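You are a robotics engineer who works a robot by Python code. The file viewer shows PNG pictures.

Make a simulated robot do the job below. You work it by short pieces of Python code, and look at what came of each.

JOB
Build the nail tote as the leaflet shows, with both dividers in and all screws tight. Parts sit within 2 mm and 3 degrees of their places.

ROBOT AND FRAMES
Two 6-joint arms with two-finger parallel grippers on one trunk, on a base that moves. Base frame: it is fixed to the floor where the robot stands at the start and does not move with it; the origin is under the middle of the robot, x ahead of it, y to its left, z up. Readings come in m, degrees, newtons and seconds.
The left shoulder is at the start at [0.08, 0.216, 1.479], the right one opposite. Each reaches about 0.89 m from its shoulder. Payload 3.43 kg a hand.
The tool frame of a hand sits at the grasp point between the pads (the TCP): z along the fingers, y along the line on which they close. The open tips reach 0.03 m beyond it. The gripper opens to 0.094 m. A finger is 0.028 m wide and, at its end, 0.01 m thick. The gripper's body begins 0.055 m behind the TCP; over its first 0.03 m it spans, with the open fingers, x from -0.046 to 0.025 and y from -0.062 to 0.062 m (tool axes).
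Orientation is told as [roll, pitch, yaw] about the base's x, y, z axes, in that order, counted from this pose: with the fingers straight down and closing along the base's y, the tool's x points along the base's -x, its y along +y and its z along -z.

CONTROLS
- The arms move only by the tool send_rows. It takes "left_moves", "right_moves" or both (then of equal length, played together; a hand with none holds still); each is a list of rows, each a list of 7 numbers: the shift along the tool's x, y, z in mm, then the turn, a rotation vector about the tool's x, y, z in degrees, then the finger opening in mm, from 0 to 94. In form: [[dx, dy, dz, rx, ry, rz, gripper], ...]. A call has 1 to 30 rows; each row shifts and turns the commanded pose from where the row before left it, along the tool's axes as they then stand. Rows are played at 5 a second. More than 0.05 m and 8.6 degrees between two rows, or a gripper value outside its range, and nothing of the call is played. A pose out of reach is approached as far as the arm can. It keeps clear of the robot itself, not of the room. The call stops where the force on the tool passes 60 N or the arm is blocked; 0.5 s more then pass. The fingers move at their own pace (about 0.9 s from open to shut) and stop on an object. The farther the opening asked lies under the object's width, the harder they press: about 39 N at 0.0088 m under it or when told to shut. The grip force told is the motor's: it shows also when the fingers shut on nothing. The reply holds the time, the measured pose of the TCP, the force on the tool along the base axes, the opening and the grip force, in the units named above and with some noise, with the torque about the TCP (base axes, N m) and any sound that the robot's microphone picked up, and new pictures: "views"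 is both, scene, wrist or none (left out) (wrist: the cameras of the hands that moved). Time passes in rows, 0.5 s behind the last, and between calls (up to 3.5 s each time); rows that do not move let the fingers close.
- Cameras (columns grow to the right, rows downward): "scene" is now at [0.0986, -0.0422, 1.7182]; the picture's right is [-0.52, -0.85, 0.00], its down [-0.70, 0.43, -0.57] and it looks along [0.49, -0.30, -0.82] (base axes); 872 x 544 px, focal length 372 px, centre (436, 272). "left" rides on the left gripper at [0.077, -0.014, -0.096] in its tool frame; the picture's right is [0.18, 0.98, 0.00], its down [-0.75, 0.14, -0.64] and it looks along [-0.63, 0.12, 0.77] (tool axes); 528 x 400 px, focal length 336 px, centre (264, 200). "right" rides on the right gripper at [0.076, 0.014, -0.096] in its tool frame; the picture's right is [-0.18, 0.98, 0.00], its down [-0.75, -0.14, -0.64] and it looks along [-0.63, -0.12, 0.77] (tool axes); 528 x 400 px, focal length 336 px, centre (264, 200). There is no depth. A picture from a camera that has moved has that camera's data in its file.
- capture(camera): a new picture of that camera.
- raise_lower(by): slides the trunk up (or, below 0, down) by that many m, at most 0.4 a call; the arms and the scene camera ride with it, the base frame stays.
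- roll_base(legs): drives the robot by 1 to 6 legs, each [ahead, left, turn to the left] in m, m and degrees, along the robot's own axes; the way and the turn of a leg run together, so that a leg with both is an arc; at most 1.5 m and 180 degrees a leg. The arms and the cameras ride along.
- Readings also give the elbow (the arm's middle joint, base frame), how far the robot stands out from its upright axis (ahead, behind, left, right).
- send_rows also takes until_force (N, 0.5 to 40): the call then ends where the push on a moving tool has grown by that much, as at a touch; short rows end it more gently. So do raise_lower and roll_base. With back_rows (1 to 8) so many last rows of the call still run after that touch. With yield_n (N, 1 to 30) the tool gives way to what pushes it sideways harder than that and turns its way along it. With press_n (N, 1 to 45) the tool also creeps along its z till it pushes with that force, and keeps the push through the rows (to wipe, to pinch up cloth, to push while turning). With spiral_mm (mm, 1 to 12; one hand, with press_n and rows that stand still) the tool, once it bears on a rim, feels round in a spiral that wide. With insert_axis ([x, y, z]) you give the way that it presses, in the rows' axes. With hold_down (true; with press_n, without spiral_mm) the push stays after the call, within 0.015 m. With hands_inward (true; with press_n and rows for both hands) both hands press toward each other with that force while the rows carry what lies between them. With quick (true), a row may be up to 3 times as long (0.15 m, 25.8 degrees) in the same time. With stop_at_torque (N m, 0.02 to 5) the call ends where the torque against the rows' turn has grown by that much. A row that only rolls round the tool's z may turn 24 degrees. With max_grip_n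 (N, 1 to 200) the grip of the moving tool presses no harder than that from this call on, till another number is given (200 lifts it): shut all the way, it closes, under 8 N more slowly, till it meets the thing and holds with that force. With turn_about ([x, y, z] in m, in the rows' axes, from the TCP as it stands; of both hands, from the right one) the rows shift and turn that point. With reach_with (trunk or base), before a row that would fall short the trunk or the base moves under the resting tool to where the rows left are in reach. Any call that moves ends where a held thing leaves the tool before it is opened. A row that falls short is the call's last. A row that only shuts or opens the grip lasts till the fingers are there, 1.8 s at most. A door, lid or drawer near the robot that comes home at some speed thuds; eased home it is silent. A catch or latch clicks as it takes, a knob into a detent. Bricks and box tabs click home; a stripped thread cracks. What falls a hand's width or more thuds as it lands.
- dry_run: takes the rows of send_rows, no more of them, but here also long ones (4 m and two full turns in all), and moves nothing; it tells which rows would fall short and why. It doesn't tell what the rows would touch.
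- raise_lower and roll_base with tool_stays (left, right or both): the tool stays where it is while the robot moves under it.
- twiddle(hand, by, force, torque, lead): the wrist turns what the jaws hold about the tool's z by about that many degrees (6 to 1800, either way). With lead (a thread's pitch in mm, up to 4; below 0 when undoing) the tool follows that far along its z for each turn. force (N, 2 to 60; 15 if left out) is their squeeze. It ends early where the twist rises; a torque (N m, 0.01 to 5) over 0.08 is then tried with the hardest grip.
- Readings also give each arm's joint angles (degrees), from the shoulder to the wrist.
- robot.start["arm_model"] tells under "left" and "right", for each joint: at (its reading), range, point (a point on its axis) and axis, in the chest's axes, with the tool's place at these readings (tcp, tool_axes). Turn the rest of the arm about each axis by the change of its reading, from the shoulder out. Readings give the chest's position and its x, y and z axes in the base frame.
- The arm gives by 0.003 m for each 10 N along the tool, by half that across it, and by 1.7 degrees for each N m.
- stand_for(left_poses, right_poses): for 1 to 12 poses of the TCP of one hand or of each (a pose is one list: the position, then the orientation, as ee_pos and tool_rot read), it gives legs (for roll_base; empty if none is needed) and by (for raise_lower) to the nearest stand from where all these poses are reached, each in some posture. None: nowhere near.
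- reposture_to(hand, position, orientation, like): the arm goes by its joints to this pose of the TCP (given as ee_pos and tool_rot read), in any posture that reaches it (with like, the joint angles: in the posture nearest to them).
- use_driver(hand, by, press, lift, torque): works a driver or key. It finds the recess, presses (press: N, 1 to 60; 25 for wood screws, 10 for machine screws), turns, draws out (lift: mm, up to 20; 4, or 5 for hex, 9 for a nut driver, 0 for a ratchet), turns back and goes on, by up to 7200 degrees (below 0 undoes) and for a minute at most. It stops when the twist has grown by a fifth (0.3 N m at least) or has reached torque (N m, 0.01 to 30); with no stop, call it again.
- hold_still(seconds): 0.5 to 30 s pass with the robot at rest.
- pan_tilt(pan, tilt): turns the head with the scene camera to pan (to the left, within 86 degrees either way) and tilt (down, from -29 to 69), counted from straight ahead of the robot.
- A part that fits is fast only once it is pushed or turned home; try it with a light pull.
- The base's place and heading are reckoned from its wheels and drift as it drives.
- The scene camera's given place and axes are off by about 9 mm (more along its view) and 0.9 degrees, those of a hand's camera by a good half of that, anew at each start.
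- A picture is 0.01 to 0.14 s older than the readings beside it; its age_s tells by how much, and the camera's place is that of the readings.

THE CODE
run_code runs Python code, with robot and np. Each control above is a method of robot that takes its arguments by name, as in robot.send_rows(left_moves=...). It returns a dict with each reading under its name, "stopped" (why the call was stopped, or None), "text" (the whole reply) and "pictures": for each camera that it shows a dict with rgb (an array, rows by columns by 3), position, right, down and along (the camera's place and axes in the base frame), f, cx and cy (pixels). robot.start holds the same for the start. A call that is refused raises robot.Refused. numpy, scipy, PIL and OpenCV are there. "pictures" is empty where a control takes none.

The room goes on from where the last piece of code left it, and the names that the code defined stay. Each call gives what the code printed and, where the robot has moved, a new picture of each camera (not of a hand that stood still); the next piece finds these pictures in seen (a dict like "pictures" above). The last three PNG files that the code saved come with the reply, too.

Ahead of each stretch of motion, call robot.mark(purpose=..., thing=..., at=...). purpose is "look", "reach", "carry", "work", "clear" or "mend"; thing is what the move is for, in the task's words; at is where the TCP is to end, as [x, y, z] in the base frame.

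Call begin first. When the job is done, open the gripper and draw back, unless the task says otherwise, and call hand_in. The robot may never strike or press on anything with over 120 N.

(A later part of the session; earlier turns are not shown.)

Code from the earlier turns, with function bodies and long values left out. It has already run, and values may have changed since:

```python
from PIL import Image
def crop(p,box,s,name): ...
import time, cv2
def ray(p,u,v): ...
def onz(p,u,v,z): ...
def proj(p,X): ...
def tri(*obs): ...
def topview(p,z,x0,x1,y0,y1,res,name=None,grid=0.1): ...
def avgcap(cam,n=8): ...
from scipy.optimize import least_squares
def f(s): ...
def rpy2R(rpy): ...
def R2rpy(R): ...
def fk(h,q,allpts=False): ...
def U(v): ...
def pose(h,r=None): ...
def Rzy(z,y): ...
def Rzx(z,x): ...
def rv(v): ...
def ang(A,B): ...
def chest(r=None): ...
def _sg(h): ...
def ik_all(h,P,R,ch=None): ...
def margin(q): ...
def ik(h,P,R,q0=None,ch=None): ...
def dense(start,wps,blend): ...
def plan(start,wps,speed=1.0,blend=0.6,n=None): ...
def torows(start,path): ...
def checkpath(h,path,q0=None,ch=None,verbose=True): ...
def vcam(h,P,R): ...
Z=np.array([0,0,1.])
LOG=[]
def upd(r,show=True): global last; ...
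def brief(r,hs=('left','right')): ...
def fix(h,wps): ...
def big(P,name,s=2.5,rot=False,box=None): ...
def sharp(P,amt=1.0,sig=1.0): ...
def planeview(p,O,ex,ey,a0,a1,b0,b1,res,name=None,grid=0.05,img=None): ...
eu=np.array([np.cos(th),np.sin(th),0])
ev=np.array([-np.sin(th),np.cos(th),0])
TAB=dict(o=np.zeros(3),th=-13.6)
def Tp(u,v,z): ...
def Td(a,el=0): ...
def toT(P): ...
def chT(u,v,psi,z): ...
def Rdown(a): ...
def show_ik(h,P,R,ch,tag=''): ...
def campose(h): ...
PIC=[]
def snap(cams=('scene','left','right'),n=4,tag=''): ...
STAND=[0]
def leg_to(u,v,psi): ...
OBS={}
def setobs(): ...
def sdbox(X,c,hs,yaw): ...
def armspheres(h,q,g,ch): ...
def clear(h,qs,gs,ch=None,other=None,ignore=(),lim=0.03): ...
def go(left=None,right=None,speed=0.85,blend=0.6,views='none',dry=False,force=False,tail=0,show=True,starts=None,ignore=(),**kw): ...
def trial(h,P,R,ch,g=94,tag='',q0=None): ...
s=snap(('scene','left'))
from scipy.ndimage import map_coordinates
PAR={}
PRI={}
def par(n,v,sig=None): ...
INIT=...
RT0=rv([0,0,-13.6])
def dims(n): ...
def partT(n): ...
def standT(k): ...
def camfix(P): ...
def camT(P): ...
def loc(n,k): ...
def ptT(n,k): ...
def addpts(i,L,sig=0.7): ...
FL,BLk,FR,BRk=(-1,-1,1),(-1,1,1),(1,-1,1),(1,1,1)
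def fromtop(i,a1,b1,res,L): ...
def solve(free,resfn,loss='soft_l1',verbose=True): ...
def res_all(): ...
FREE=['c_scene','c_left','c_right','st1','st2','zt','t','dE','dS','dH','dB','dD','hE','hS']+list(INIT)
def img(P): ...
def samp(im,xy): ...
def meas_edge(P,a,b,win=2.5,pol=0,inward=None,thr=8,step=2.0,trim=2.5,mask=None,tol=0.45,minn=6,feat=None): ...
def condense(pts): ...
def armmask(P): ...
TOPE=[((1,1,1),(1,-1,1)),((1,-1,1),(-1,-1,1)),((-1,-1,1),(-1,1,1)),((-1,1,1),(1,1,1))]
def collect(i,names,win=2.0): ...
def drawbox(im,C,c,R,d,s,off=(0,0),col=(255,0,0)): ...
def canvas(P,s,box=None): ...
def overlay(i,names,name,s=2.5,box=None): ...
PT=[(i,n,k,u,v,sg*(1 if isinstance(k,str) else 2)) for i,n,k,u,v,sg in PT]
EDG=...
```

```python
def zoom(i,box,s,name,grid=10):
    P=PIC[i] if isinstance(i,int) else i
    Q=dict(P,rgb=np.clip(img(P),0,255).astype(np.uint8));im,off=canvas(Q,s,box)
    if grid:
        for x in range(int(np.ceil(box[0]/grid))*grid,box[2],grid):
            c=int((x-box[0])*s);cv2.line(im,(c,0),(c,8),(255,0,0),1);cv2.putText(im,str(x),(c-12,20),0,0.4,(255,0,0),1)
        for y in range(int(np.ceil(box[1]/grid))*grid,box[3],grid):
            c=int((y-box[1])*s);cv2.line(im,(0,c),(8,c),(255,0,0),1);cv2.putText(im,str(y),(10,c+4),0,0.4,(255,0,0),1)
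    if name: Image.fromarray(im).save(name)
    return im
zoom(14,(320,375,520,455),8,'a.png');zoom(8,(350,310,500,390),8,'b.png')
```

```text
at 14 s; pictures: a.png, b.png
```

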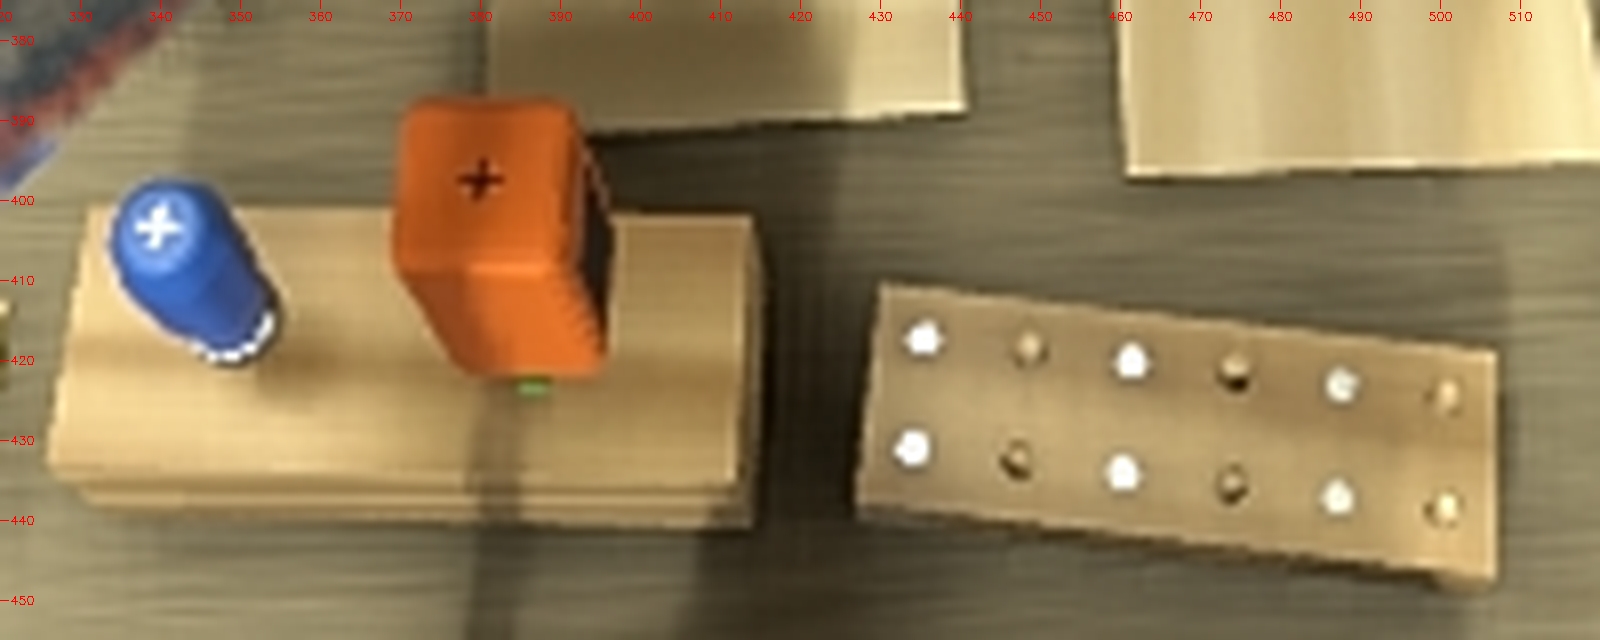

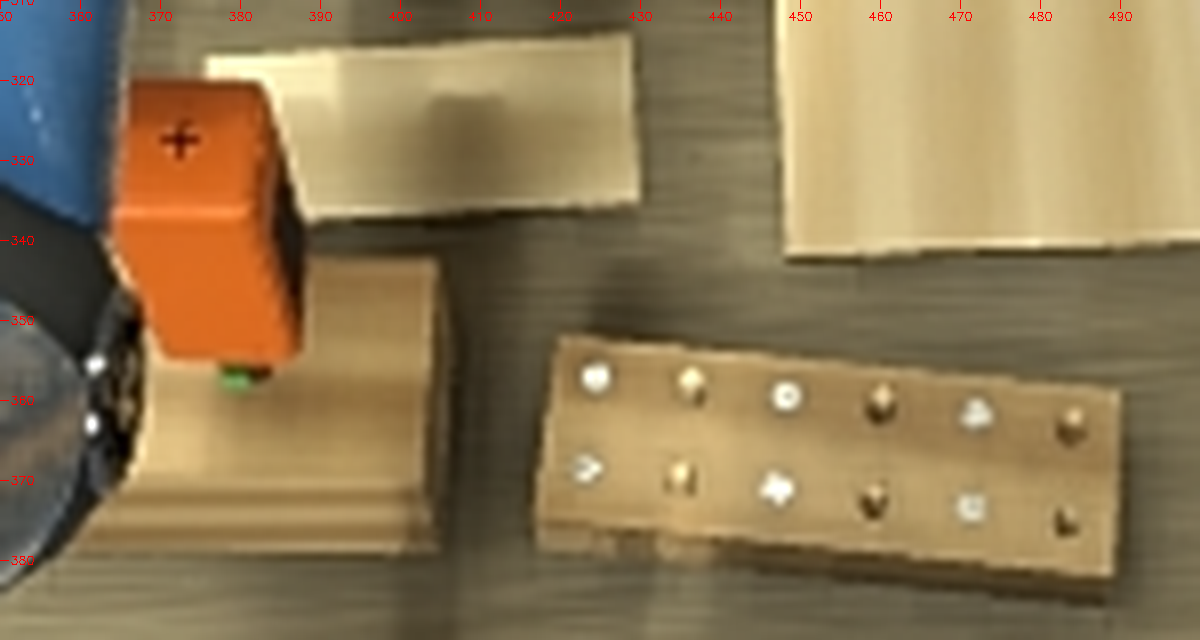

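```python
def triT(*obs):
    X,e=tri(*[(camT(PIC[i]),u,v) for i,u,v in obs]);return X.round(4),np.round(np.array(e)*1000,1)
c4=lambda x,y:(4,410+x/9,255+y/9);c14=lambda x,y:(14,320+x/8,375+y/8);c8=lambda x,y:(8,350+x/8,310+y/8)
print('orange top',triT(c4(575,199),c14(480,179),c8(180,140)))
print('blue top',triT(c4(264,337),c14(158,227)))
print('green',triT(c4(568,495),c14(534,387),c8(235,379)))
print('body front-right bottom',triT(c4(637,455),c14(603,375),c8(298,360)))
print('dblock',triT(c4(62,494),c14(88,209)),triT(c4(108,703),c14(46,478)),triT(c4(745,573),c14(737,487),c8(418,490)),triT(c4(672,368),c14(752,216),c8(438,260)))
print('sblock',triT(c4(787,432),c14(881,283),c8(559,337)),triT(c4(1345,358),c14(1497,351),c8(1120,391)),triT(c4(1407,525),c14(1497,577),c8(1114,575)),triT(c4(828,598),c14(855,502),c8(535,520)))
s4=[(846,456),(1037,430),(1220,410),(868,543),(1062,516),(1253,492)];s14=[(924,338),(1131,360),(1341,384),(913,447),(1122,471),(1337,497)];s8=[(596,376),(786,396),(976,414),(587,468),(778,488),(972,508)]
SCR=[]
for a,b,c in zip(s4,s14,s8): X,e=triT(c4(*a),c14(*b),c8(*c));SCR.append(X);print('screw',X,e)
d4=[(943,434),(1132,410),(1320,388),(966,522),(1158,497),(1350,470)];d14=[(1029,345),(1237,367),(1448,392),(1019,456),(1232,481),(1447,507)];d8=[(692,379),(882,397),(1073,418),(681,473),(875,494),(1068,516)]
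DOW=[]
for a,b,c in zip(d4,d14,d8): X,e=triT(c4(*a),c14(*b),c8(*c));DOW.append(X);print('dowel',X,e)
ZT=PAR['zt'][0]
C4=camT(PIC[4])
for c,r_ in [(541,745),(543,482),(551,79),(1384,78),(200,480),(1250,753)]:
    print('edge',onz(C4,*proj(PIC[4],np.array([0,0,0.79])+eu*(1.1-r_*0.0009)+ev*(0.6-c*0.0009)),ZT))
print(onz(camT(PIC[14]),566,465.5,ZT),onz(camT(PIC[14]),518,248.5,ZT))
print(triT((4,572,216.3),(8,557,267),(14,573,307)),triT((8,553,390),(14,577,447)))
```

```text
orange top (array([ 0.5397, -0.238 ,  1.0268]), array([0.1, 0.5, 0.6]))
blue top (array([ 0.5428, -0.1554,  0.9959]), array([0.5, 0.5]))
green (array([ 0.5184, -0.2363,  0.9095]), array([0.4, 0.7, 0.9]))
body front-right bottom (array([ 0.5177, -0.2559,  0.9223]), array([0.3, 0.8, 0.8]))
dblock (array([ 0.5828, -0.1044,  0.8725]), array([0., 0.])) (array([ 0.5125, -0.099 ,  0.873 ]), array([1.4, 1.4])) (array([ 0.497 , -0.2861,  0.8698]), array([0.6, 1.1, 1.3])) (array([ 0.5698, -0.2928,  0.8677]), array([0.2, 0.7, 0.5]))
sblock (array([ 0.5564, -0.3285,  0.8326]), array([0.6, 0.7, 0.6])) (array([ 0.5254, -0.5047,  0.8341]), array([0.2, 0.6, 0.8])) (array([ 0.4668, -0.4943,  0.834 ]), array([0.2, 0.7, 0.7])) (array([ 0.4979, -0.318 ,  0.8329]), array([0.8, 0.1, 0.8]))
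screw [ 0.5389 -0.3399  0.8405] [0.4 0.4 0.6]
screw [ 0.5285 -0.3989  0.8412] [0.2 0.5 0.5]
screw [ 0.5196 -0.4581  0.8363] [0.1 0.6 0.5]
screw [ 0.5104 -0.3352  0.8375] [0.3 0.1 0.4]
screw [ 0.4995 -0.3937  0.8398] [0.3 0.3 0.2]
screw [ 0.4891 -0.4528  0.8392] [0.  0.3 0.3]
dowel [ 0.5343 -0.3697  0.8449] [0.1 0.4 0.4]
dowel [ 0.5243 -0.4285  0.8444] [0.1 0.3 0.3]
dowel [ 0.5137 -0.4872  0.8438] [0.  0.5 0.5]
dowel [ 0.5052 -0.3645  0.8426] [0.1 0.5 0.5]
dowel [ 0.4949 -0.4234  0.8422] [0.4 0.5 0.5]
dowel [ 0.4835 -0.4814  0.8451] [0.8 0.9 1.2]
edge [0.4359 0.1287 0.8032]
edge [0.676  0.1285 0.8032]
edge [1.0448 0.1238 0.8032]
edge [ 1.0399 -0.63    0.8032]
edge [0.6785 0.4435 0.8032]
edge [ 0.4295 -0.5126  0.8032]
[ 0.4253 -0.6248  0.8032] [ 1.037  -0.6315  0.8032]
(array([ 0.8835, -0.7978,  0.6906]), array([6.1, 4.2, 5.7])) (array([ 0.4732, -0.689 ,  0.7035]), array([4.3, 4.3]))
at 14 s; pictures: none, as the robot has not moved
```

```python
def settab(k=None):
    R,t=standT(STAND[0] if k is None else k);TAB['o']=-R.T@t;TAB['th']=-float(np.degrees(np.arctan2(R[1,0],R[0,0])))
settab();print(TAB)
OBS.update(table=([0.737,-0.251,ZT-0.02],[0.305,0.378,0.02],-0.6),ext=([0.86,0.345,ZT-0.02],[0.183,0.22,0.02],0),
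  wall=([1.145,0,1.0],[0.1,2,1.0],-0.6),cab=([0.62,-0.99,0.355],[0.22,0.26,0.355],-14),
  dblock=([0.540,-0.196,ZT+0.034],[0.037,0.095,0.034],-4.3),sblock=([0.5116,-0.411,ZT+0.023],[0.03,0.09,0.023],-10),
  blue=([0.543,-0.155,0.92],[0.016,0.016,0.078],0),orange=([0.5397,-0.238,0.95],[0.022,0.022,0.078],-4),leaf=([0.945,0.35,0.93],[0.10,0.21,0.13],0))
cH,RH=partT('H');gH=cH-RH[:,0]*0.067;aH=PAR['H'][2];print(gH)
robot.mark(purpose='reach',thing='handle',at=Tp(gH[0],gH[1],ZT+0.031).tolist())
q=trial('left',Tp(gH[0],gH[1],0.865),Rdown(aH),(chest()[0]-Z*0.12,chest()[1]),72)
q=trial('left',Tp(gH[0],gH[1],0.833),Rdown(aH),(chest()[0]-Z*0.12,chest()[1]),72)
r=go(left=[(Tp(gH[0],gH[1],0.985),Rdown(aH),72)])
s=snap(('left',))
r=upd(robot.raise_lower(by=-0.12));print(r['chest position'])
s=snap(('scene','left'))
overlay(s['left']['id'],['H','B','E2'],'a.png',2.5,(0,0,528,300))
```

```text
{'o': array([ 0.0021, -0.0024,  0.    ]), 'th': -13.735679891480688}
[ 0.9423 -0.3598  0.8102]
 [  6.  41.  49.   0. -90. -71.] m 25 {}
 [  6.  42.  40.   0. -83. -71.] m 32 {'table': (-0.0, 'finger', 0)}
left rows 4 min margin 20.8 max step 7.6 end [  6.  41.   0.  49.   0. -90. -71.]
t 15.1 stopped: None
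  left [0.8314, -0.5771, 0.985] [-0.2, -0.1, -104.9] F [1.1, -0.2, -0.1] T [-0.06, 0.01, 0.01] w 0.0719 gf 0.1
  right [0.3051, -0.9659, 1.1722] [0.1, -50.1, -14.6] F [0.4, 0.2, 0.0] T [0.0, 0.01, -0.01] w 0.0942 gf 0.0
  > left joints allow a turn about the tool's z of: [100.0, -240.0]
pics {'left': 16}
t 17.1 stopped: None
  left [0.8312, -0.5775, 0.8659] [-0.1, -0.2, -104.9] F [0.5, 0.4, -0.2] T [0.01, -0.01, 0.02] w 0.0719 gf 0.0
  right [0.3049, -0.9679, 1.0528] [0.1, -50.1, -14.6] F [-0.6, 0.3, -0.9] T [0.01, -0.02, 0.0] w 0.0942 gf 0.0
[0.1489, -0.3703, 1.3579]
pics {'scene': 17, 'left': 18}
at 17 s; pictures: scene, right, left, a.png
```

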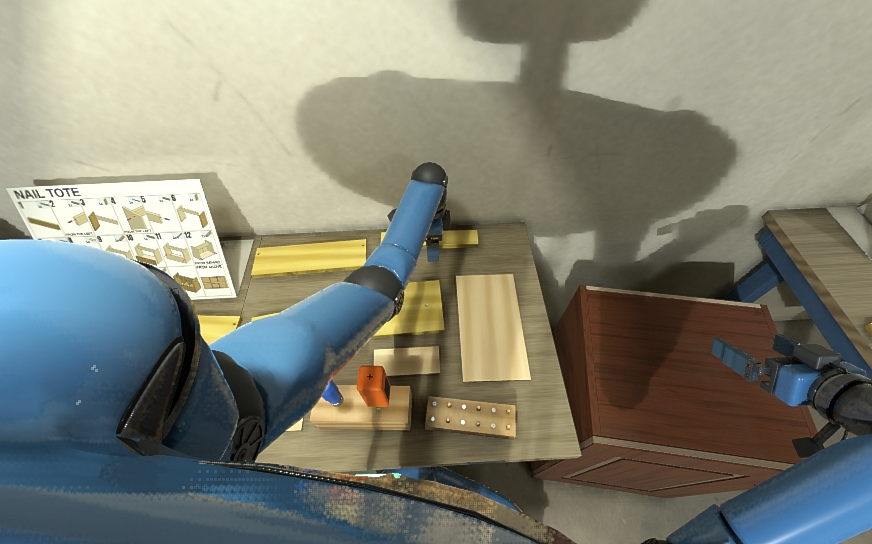

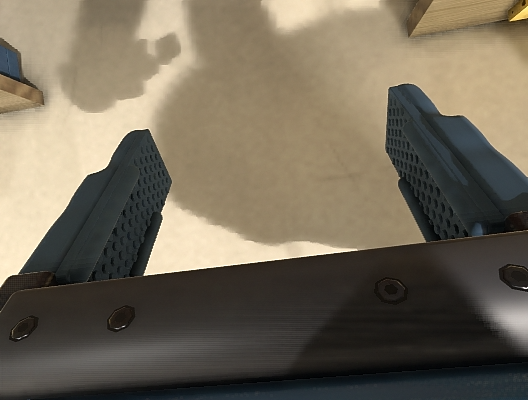

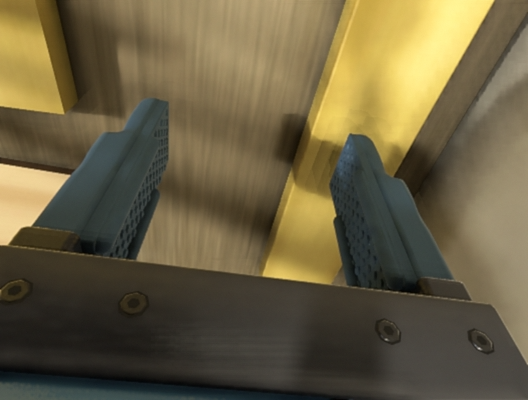

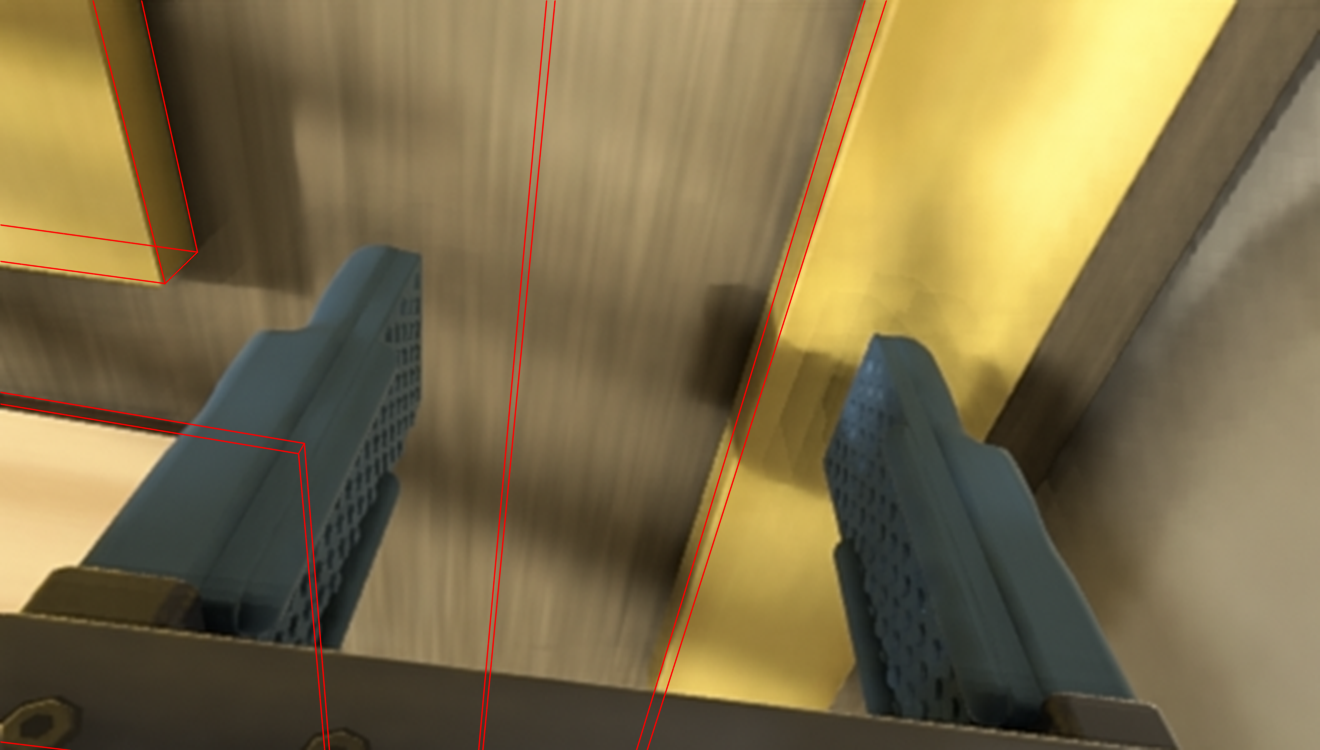

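```python
overlay(16,['H','B','E2'],'a.png',2,(0,0,528,300));overlay(17,list(INIT),'b.png',4,(230,200,590,460))
C=camT(PIC[18]);zt_=ZT+0.014
for uv in [(895,2),(680,685),(1235,3),(990,440),(835,708)]: print(onz(C,uv[0]/2.5,uv[1]/2.5,zt_))
for uv in [(1318,62),(1050,480)]: print('back edge',onz(C,uv[0]/2.5,uv[1]/2.5,ZT))
print(LOG[-1]['text']);print(LOG[-2]['text'])
```

```text
[ 0.9696 -0.3036  0.8172]
[ 0.9683 -0.4707  0.8172]
[ 1.0192 -0.2951  0.8172]
[ 1.0171 -0.377   0.8172]
[ 1.0132 -0.4728  0.8172]
back edge [ 1.0465 -0.3016  0.8032]
back edge [ 1.0442 -0.3945  0.8032]
t: 17.1
left_ee_pos: [0.8312, -0.5775, 0.8659]
left_tool_rot: [-0.1, -0.2, -104.9]
left_force: [0.5, 0.4, -0.2]
left_wrist_torque: [0.01, -0.01, 0.02]
left_grip_width: 0.0719
left_grip_force: 0.0
left_joint angles: [6.0, 40.3, 0.0, 50.1, 0.2, -90.5, -71.3]
left_elbow: [0.5648, -0.3985, 1.1071]
right_ee_pos: [0.3049, -0.9679, 1.0528]
right_tool_rot: [0.1, -50.1, -14.6]
right_force: [-0.6, 0.3, -0.9]
right_wrist_torque: [0.01, -0.02, 0.0]
right_grip_width: 0.0942
right_grip_force: 0.0
right_joint angles: [37.1, 7.6, 0.0, 123.2, 43.3, -98.5, -42.6]
right_elbow: [0.0918, -0.6713, 1.0035]
trunk travel left (down, up): [-0.69, 0.15]
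robot x, y, heading: [0.1503, -0.3675, -39.6]
stands out: [0.711, 0.371, 0.38, 0.487]
chest position: [0.1489, -0.3703, 1.3579]
chest axes: [[0.77, -0.6381, -0.0001], [0.6381, 0.77, 0.0001], [0.0, -0.0001, 1.0]]
head pan, tilt: [21.9, 56.0]
t: 15.1
left_ee_pos: [0.8314, -0.5771, 0.985]
left_tool_rot: [-0.2, -0.1, -104.9]
left_force: [1.1, -0.2, -0.1]
left_wrist_torque: [-0.06, 0.01, 0.01]
left_grip_width: 0.0719
left_grip_force: 0.1
left_joint angles: [6.0, 40.3, 0.0, 49.9, 0.2, -90.4, -71.3]
left_elbow: [0.5674, -0.4001, 1.2269]
right_ee_pos: [0.3051, -0.9659, 1.1722]
right_tool_rot: [0.1, -50.1, -14.6]
right_force: [0.4, 0.2, 0.0]
right_wrist_torque: [0.0, 0.01, -0.01]
right_grip_width: 0.0942
right_grip_force: 0.0
right_joint angles: [37.1, 7.6, 0.0, 123.2, 43.3, -98.4, -42.6]
right_elbow: [0.0926, -0.6677, 1.123]
left joints allow a turn about the tool's z of: [100.0, -240.0]
trunk travel left (down, up): [-0.81, 0.03]
robot x, y, heading: [0.1502, -0.3674, -39.5]
stands out: [0.711, 0.371, 0.38, 0.486]
chest position: [0.1494, -0.3695, 1.4785]
chest axes: [[0.77, -0.6381, -0.0001], [0.6381, 0.77, -0.0002], [0.0002, 0.0001, 1.0]]
head pan, tilt: [21.9, 56.0]
at 17 s; pictures: a.png, b.png
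```

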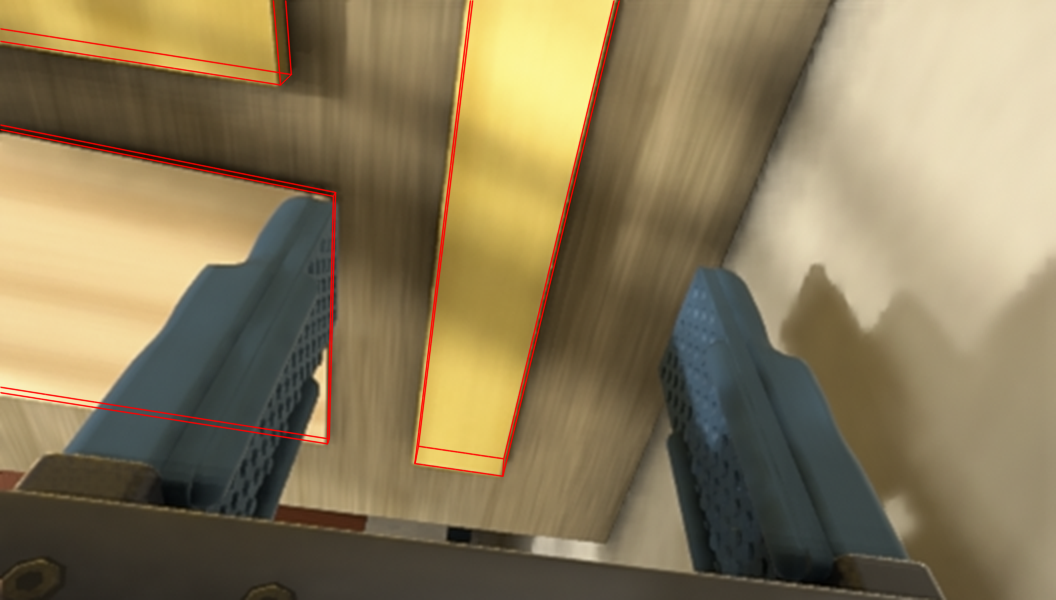

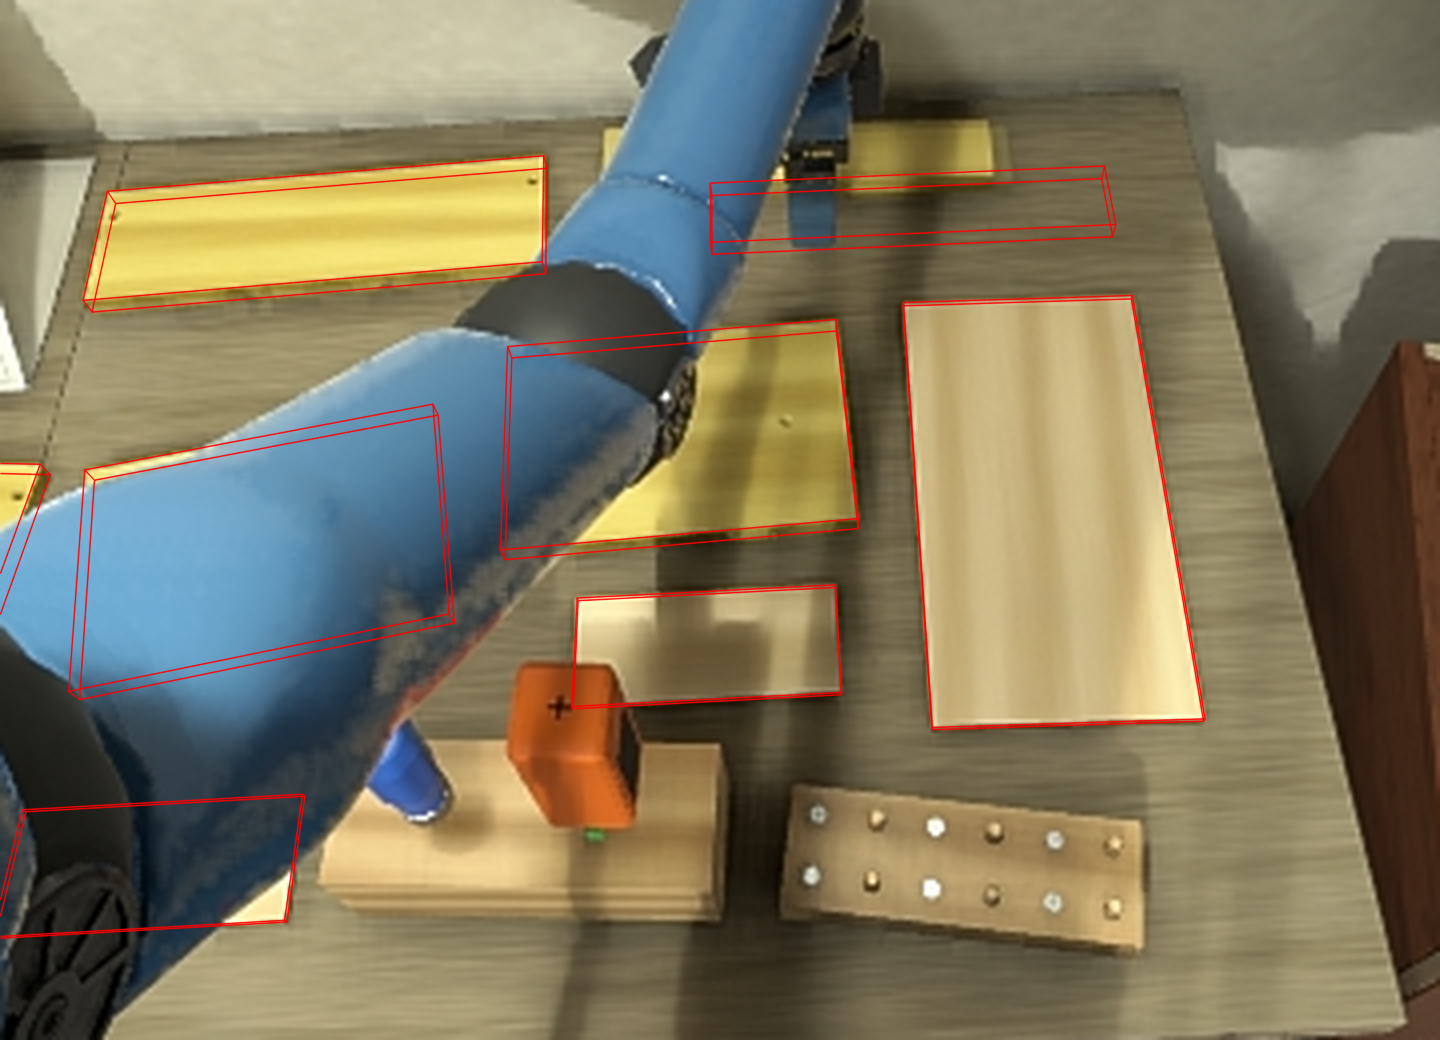

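```python
s=snap(('scene','left'));s2=snap(('scene','left'))
print(np.abs(img(s['scene'])-img(s2['scene'])).max(),np.abs(img(s['left'])-img(s2['left'])).max())
zoom(s2['scene']['id'],(340,200,540,280),6,'a.png');zoom(s2['left']['id'],(0,0,528,300),2,'b.png',50)
```

```text
pics {'scene': 19, 'left': 20}
pics {'scene': 21, 'left': 22}
2.75 3.5
at 17 s; pictures: a.png, b.png
```

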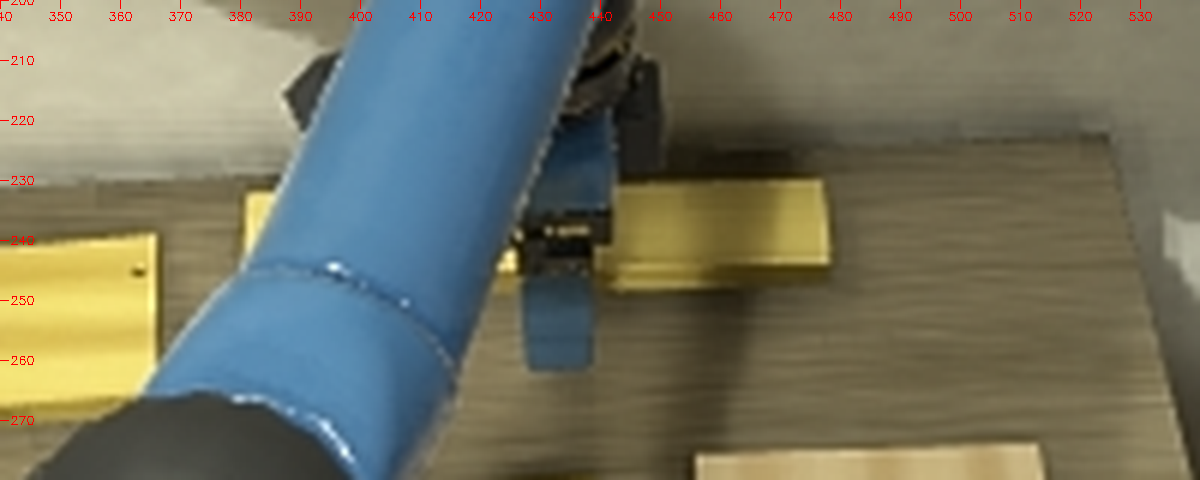

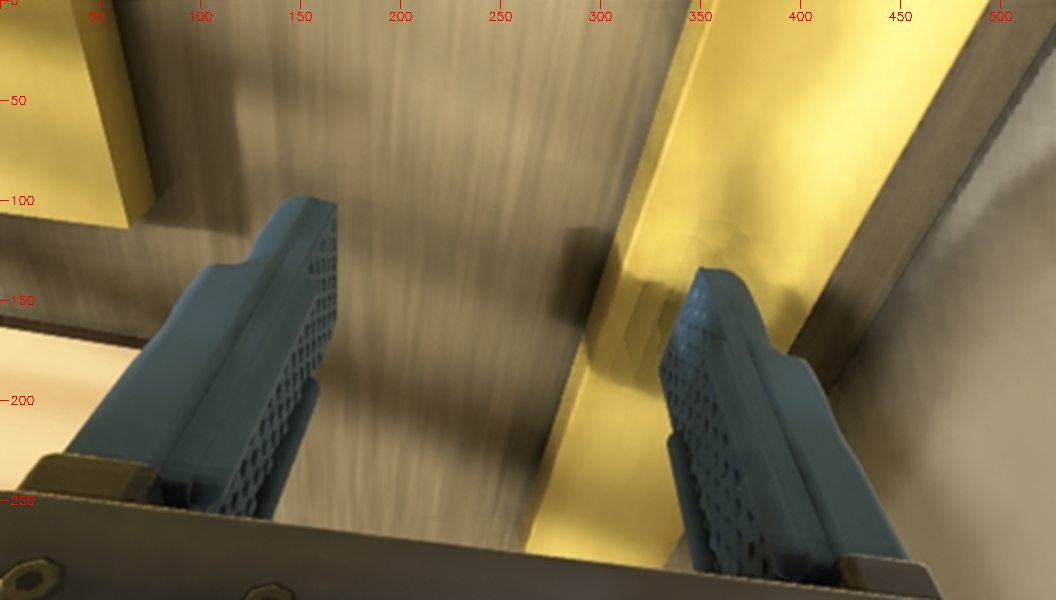

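```python
def avgcap(cam,n=4):
    robot.capture(camera=cam);ims=[]
    for i in range(n):
        P=robot.capture(camera=cam)['pictures'][cam];ims.append(P['rgb'].astype(np.float32))
    P=dict(P);P['rgb']=np.clip(np.mean(ims,0)+0.5,0,255).astype(np.uint8);P['ims']=ims
    return P
par('H2',[0.993,-0.36,-91.9],[.05,.05,10])
EDG+=collect(16,['H','B','E2'],1.5)+collect(22,['B','E2'],2.5)+collect(21,['B','E2','D2','S2'],1.5)
addpts(21,[('H2',BLk,381,232.2),('H2',BRk,477.2,230),('H2',FR,478.3,244)],0.6)
addpts(22,[('H2',(0.0,-1,1),0,0)][:0])
solve(['H2'],res_all,verbose=False)
E_=collect(22,['H2'],6)+collect(21,['H2'],1.5);EDG+=E_;print(len(E_))
FREE.append('H2');solve(FREE,res_all);settab()
overlay(22,['H2','B','E2'],'a.png',2,(0,0,528,300))
C=camT(PIC[22])
for uv in [(1054,42),(960,190),(842,375)]: print('back edge',onz(C,uv[0]/2,uv[1]/2,PAR['zt'][0]))
```

```text
4
rms 0.5
c_scene [ 0.001  -0.0126 -0.0211 -0.0437 -0.8325  0.2836 -0.0006] +- [0.0012 0.0012 0.0022 0.0617 0.0641 0.0489 0.0017]
c_left [ 0.0044 -0.0013  0.0007 -0.3711 -0.3678 -0.5601  0.0028] +- [0.0005 0.0004 0.0009 0.0453 0.0819 0.0473 0.0016]
c_right [-0.0017  0.0027  0.0004 -0.2693 -0.1274 -0.1917  0.    ] +- [0.002  0.002  0.004  0.2707 0.2579 0.2383 0.002 ]
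st1 [-0.0004  0.0027  0.033 ] +- [0.0003 0.0008 0.0462]
st2 [-0.0017  0.0012  0.0809] +- [0.0004 0.0009 0.0522]
zt [0.8027] +- [0.0007]
t [0.0134] +- [0.0003]
dE [0.2103 0.1404] +- [0.0004 0.0002]
dS [0.2995 0.0906] +- [0.0009 0.0003]
dH [0.2718 0.05  ] +- [0.0004 0.0002]
dB [0.2801 0.1501] +- [0.0005 0.0003]
dD [0.15  0.064] +- [0.0004 0.0003]
hE [0.0385] +- [0.0004]
hS [0.0075 0.0218] +- [0.0006 0.0008]
E1 [  0.7242  -0.0238 -81.7017] +- [0.0004 0.0003 0.1189]
E2 [  0.7802  -0.269  -88.6811] +- [0.0004 0.0005 0.0947]
S1 [  0.754    0.2721 -95.5818] +- [0.0006 0.0006 0.1055]
S2 [  0.9541  -0.0306 -88.4852] +- [0.0007 0.0005 0.1754]
H [  0.942   -0.4296 -91.2569] +- [0.0005 0.0008 0.0986]
B [ 0.7259 -0.4873 -2.286 ] +- [0.0005 0.0007 0.0883]
D1 [  0.5455   0.0113 -90.8431] +- [0.0003 0.0003 0.1793]
D2 [  0.6454  -0.2838 -90.8602] +- [0.0003 0.0005 0.1957]
H2 [  0.9935  -0.3547 -92.4819] +- [0.0006 0.0013 0.1089]
back edge [ 1.047  -0.3016  0.8027]
back edge [ 1.0462 -0.3346  0.8027]
back edge [ 1.0447 -0.3928  0.8027]
at 17 s; pictures: a.png
```

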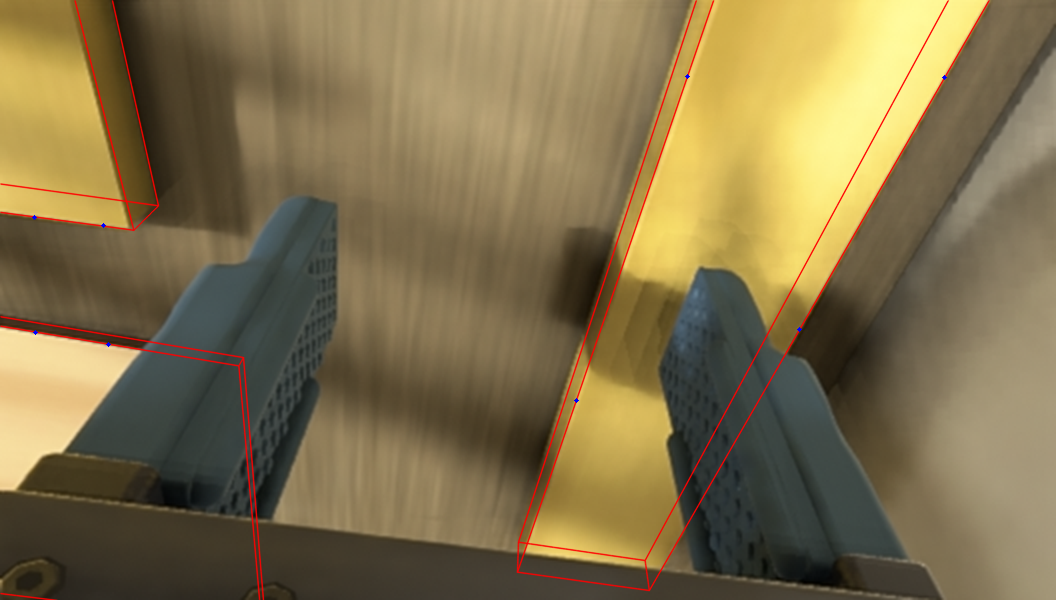

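```python
def tile(specs,name,s=8,half=35):
    ims=[zoom(i,(int(u-half),int(v-half*1.3),int(u+half),int(v+half*1.3)),s,None) for i,u,v in specs]
    h=min(x.shape[0] for x in ims);Image.fromarray(np.hstack([x[:h] for x in ims])).save(name)
tile([(15,135,130),(15,365,170),(22,160,135),(22,345,165)],'a.png',6,35)
tile([(10,150,160),(10,400,120)],'b.png',7,40)
```

```text
at 17 s; pictures: a.png, b.png
```

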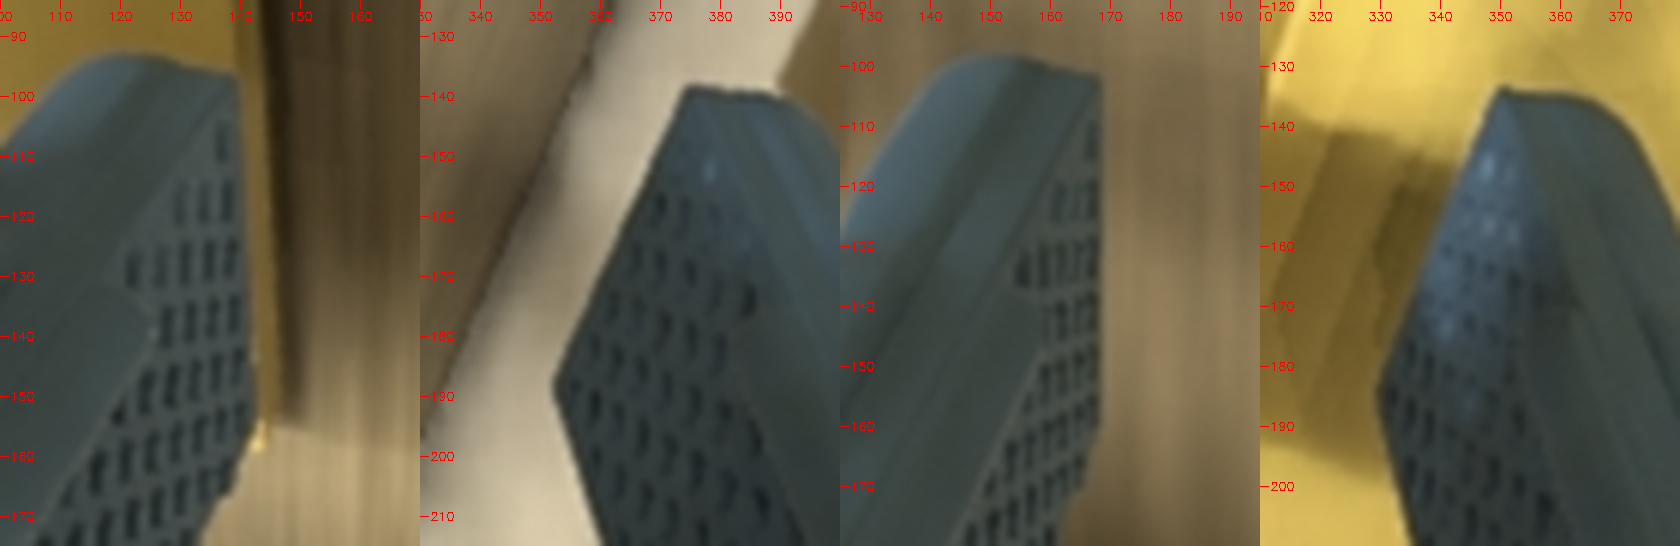

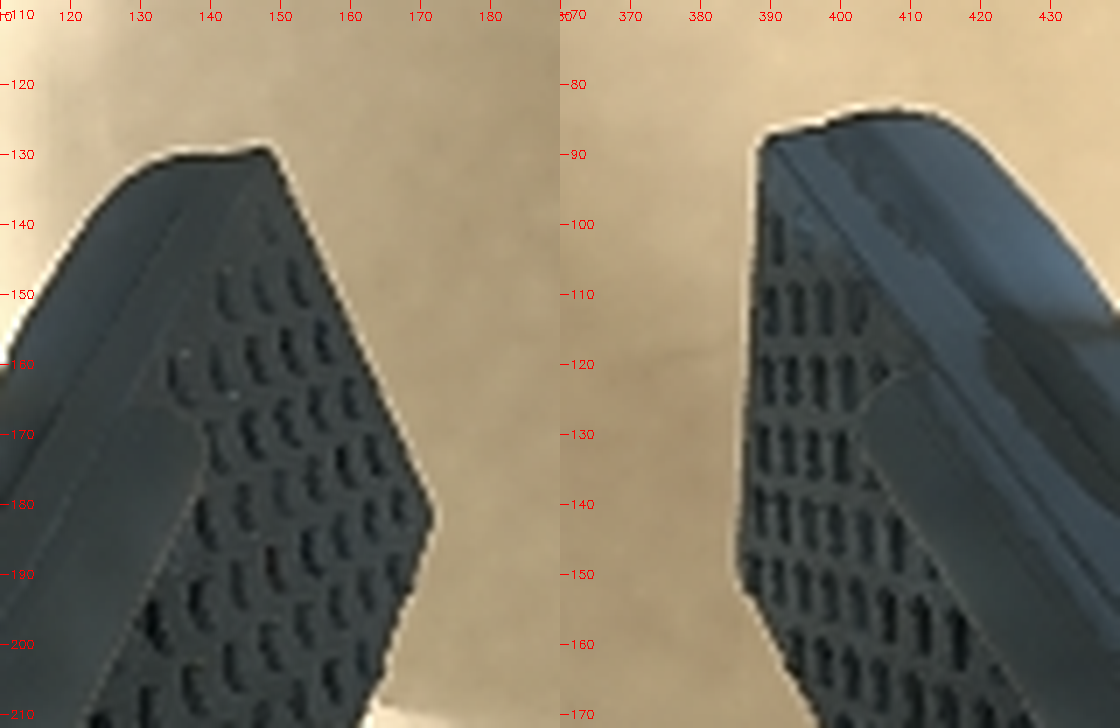

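```python
def nomcam(h):
    s=_sg(h);az=np.radians(10.72);ti=np.radians(40.0)
    rad=np.array([np.cos(az),-s*np.sin(az),0]);along=-rad*np.sin(ti)+Z*np.cos(ti);down=-rad*np.cos(ti)-Z*np.sin(ti)
    return dict(cam=h,position=np.array([0.0765,-s*0.0145,-0.096]),right=np.cross(down,along),down=down,along=along,f=335.7,cx=264.,cy=200.)
print(nomcam('left'))
par('fing',[0.013,0.030,0.0],[0.002,0.001,0.0007])
FP=[('left',94.1,1,-1,139.7,96.3),('left',94.1,-1,-1,142.5,156.5),('left',94.1,1,1,374.3,138),('left',94.1,-1,1,352,188.5),
    ('left',71.9,1,-1,168.7,101.5),('left',71.9,-1,-1,168.6,160.5),('left',71.9,1,1,350,133.2),('left',71.9,-1,1,329.2,184),
    ('right',94.2,1,-1,148.6,128.6),('right',94.2,-1,-1,172,182),('right',94.2,1,1,388.6,87.3),('right',94.2,-1,1,385,151)]
def res_f():
    a,z,dw=PAR['fing'];C={h:camfix(nomcam(h)) for h in ('left','right')}
    return np.concatenate([(proj(C[h],[sx*a,sy*(w/2000+dw),z])-[u,v])/(0.5 if sx>0 else 0.8) for h,w,sx,sy,u,v in FP])
print(res_f().round(1))
FREE.append('fing');PRI['t']=(np.array([0.014]),np.array([0.0002]))
res_tot=lambda:np.concatenate([res_all(),res_f()])
solve(FREE,res_tot);settab();print(res_f().round(1))
```

```text
{'cam': 'left', 'position': array([ 0.0765, -0.0145, -0.096 ]), 'right': array([0.186 , 0.9825, 0.    ]), 'down': array([-0.7527,  0.1425, -0.6428]), 'along': array([-0.6316,  0.1196,  0.766 ]), 'f': 335.7, 'cx': 264.0, 'cy': 200.0}
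[  9.3  14.6   5.1   2.3  -6.5  12.8  -3.1   3.4   8.6  14.6   4.3   2.4  -7.8  13.5  -2.7   4.4  12.8  11.8   5.4   0.2 -15.3  16.5  -7.7   0.3]
rms 0.54
c_scene [ 0.0015 -0.0133 -0.0227 -0.0571 -0.8435  0.3354 -0.0009] +- [0.0012 0.0012 0.0021 0.0609 0.0628 0.0453 0.0017]
c_left [ 0.0046 -0.0007  0.0006 -0.4046 -0.3713 -0.4786  0.0024] +- [0.0002 0.0003 0.0007 0.0425 0.0491 0.0421 0.0016]
c_right [-0.0016  0.0023  0.004  -0.3423 -0.1905 -0.3458  0.0002] +- [0.0005 0.0005 0.0008 0.1257 0.1473 0.1298 0.002 ]
st1 [-0.0006  0.0023  0.0375] +- [0.0003 0.0007 0.0455]
st2 [-0.0017  0.0007  0.0904] +- [0.0004 0.0008 0.0508]
zt [0.8027] +- [0.0006]
t [0.0138] +- [0.0002]
dE [0.2104 0.1407] +- [0.0003 0.0002]
dS [0.3002 0.0908] +- [0.0008 0.0003]
dH [0.272  0.0501] +- [0.0004 0.0002]
dB [0.2805 0.1503] +- [0.0004 0.0003]
dD [0.1505 0.0642] +- [0.0004 0.0003]
hE [0.0385] +- [0.0004]
hS [0.0075 0.0218] +- [0.0006 0.0008]
E1 [  0.7245  -0.0234 -81.772 ] +- [0.0003 0.0002 0.1152]
E2 [  0.7805  -0.2697 -88.7417] +- [0.0003 0.0005 0.0916]
S1 [  0.7547   0.2728 -95.6503] +- [0.0005 0.0006 0.103 ]
S2 [  0.9549  -0.0306 -88.5218] +- [0.0006 0.0005 0.1738]
H [  0.9423  -0.4305 -91.3155] +- [0.0005 0.0007 0.0874]
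B [ 0.726  -0.4882 -2.3513] +- [0.0004 0.0006 0.0837]
D1 [  0.5458   0.0117 -90.9227] +- [0.0002 0.0003 0.1763]
D2 [  0.6454  -0.2842 -90.912 ] +- [0.0003 0.0004 0.1937]
H2 [  0.994   -0.3555 -92.5248] +- [0.0005 0.0012 0.0982]
fing [0.0143 0.0321 0.0019] +- [0.0001 0.0005 0.0002]
[ 0.9 -0.6  0.8 -0.6  0.5  0.8 -1.2  1.3  0.  -0.7 -0.4 -0.5 -0.3  1.4 -0.4  2.4 -0.4  0.3  0.8  0.  -0.1  0.1  0.2 -1.1]
at 17 s; pictures: none, as the robot has not moved
```

```python
ZT=PAR['zt'][0]
cH,RH=partT('H2');gH=cH-RH[:,0]*0.067-RH[:,1]*0.020;aH=PAR['H2'][2];print(gH)
robot.mark(purpose='reach',thing='handle',at=Tp(gH[0],gH[1],ZT+0.032).tolist())
r=go(left=[(Tp(gH[0]-0.004,gH[1],0.866),Rdown(aH),94),(Tp(gH[0],gH[1],0.856),Rdown(aH),94)],speed=0.5,ignore=('table',))
s=snap(('left',));overlay(s['left']['id'],['H2'],'a.png',2,(0,0,528,300));print(toT(pose('left')[0]))
```

```text
[ 0.977  -0.2877  0.8096]
left rows 5 min margin 24.9 max step 3.5 end [ 14.  44.   0.  41.   0. -85. -81.]
  near: {'wall': (-0.003, 'fingerb', 4)}
t 18.7 stopped: None
  left [0.8831, -0.5108, 0.8561] [-0.4, -0.3, -106.6] F [-0.5, -0.1, 0.2] T [-0.04, -0.01, -0.02] w 0.0924 gf 0.1
  right [0.3053, -0.9676, 1.0516] [0.1, -50.1, -14.6] F [0.3, 0.5, -0.2] T [0.02, 0.01, 0.01] w 0.0942 gf 0.2
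  > left joints allow a turn about the tool's z of: [90.0, -250.0]
pics {'left': 23}
[ 0.9772 -0.2866  0.8561]
at 19 s; pictures: scene, left, a.png
```

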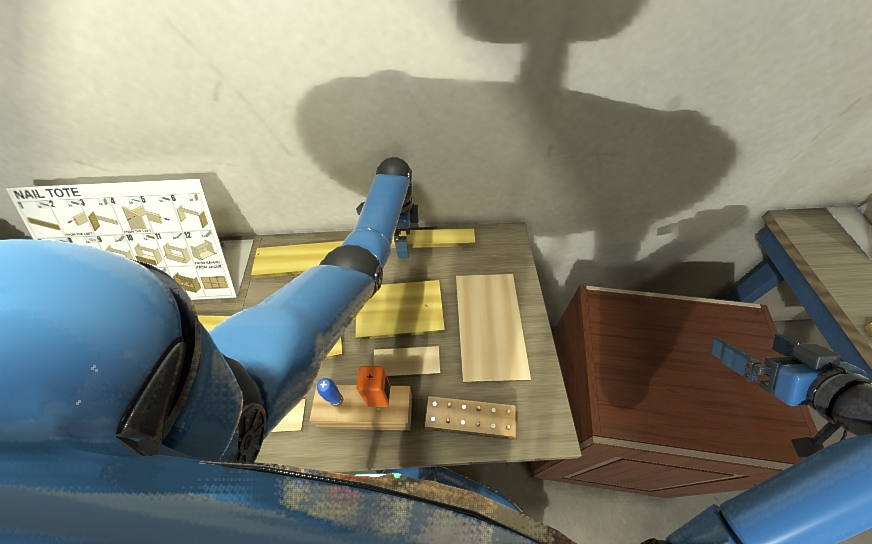

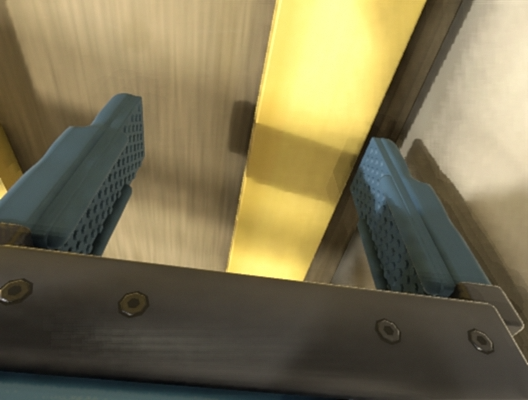

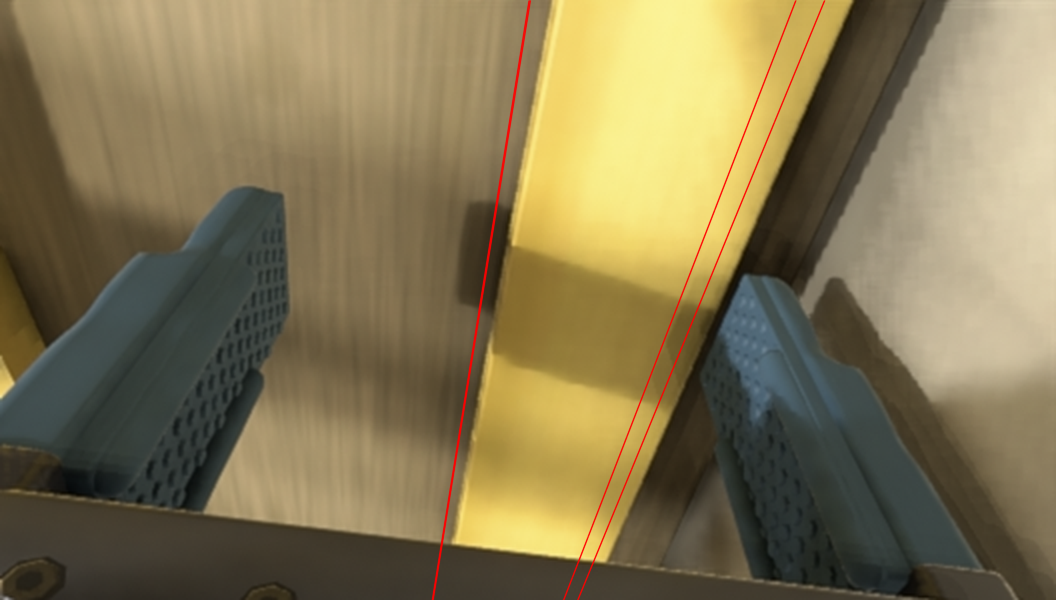

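```python
s=snap(('scene','left'));i=s['left']['id'];j=s['scene']['id']
print(np.abs(img(PIC[i])-img(PIC[23])).mean())
par('H3',[0.9985,-0.349,-92.5],[.05,.05,10])
for w in (6,2):
    E_=collect(i,['H3'],w)+collect(j,['H3'],2);sv=(PT,EDG);PT,EDG=[],E_;solve(['H3'],res_all);PT,EDG=sv
overlay(i,['H3'],'a.png',2,(0,0,528,300));overlay(j,['H3'],'b.png',6,(340,200,540,280))
C=camT(PIC[i])
for uv in [(925,0),(850,160),(670,560)]: print('back edge',onz(C,uv[0]/2,uv[1]/2,ZT))
for uv in [(945,0),(850,190)]: print('wall',onz(C,uv[0]/2,uv[1]/2,ZT))
```

```text
pics {'scene': 24, 'left': 25}
0.4425371
rms 4.93
H3 [  0.9983  -0.349  -92.4893] +- [0.0022 0.05   0.114 ]
rms 4.11
H3 [  0.9985  -0.349  -92.2188] +- [0.0019 0.05   0.0833]
back edge [ 1.0489 -0.2236  0.8027]
back edge [ 1.0484 -0.2547  0.8027]
back edge [ 1.0491 -0.4019  0.8027]
wall [ 1.0526 -0.223   0.8027]
wall [ 1.0515 -0.2611  0.8027]
at 19 s; pictures: a.png, b.png
```

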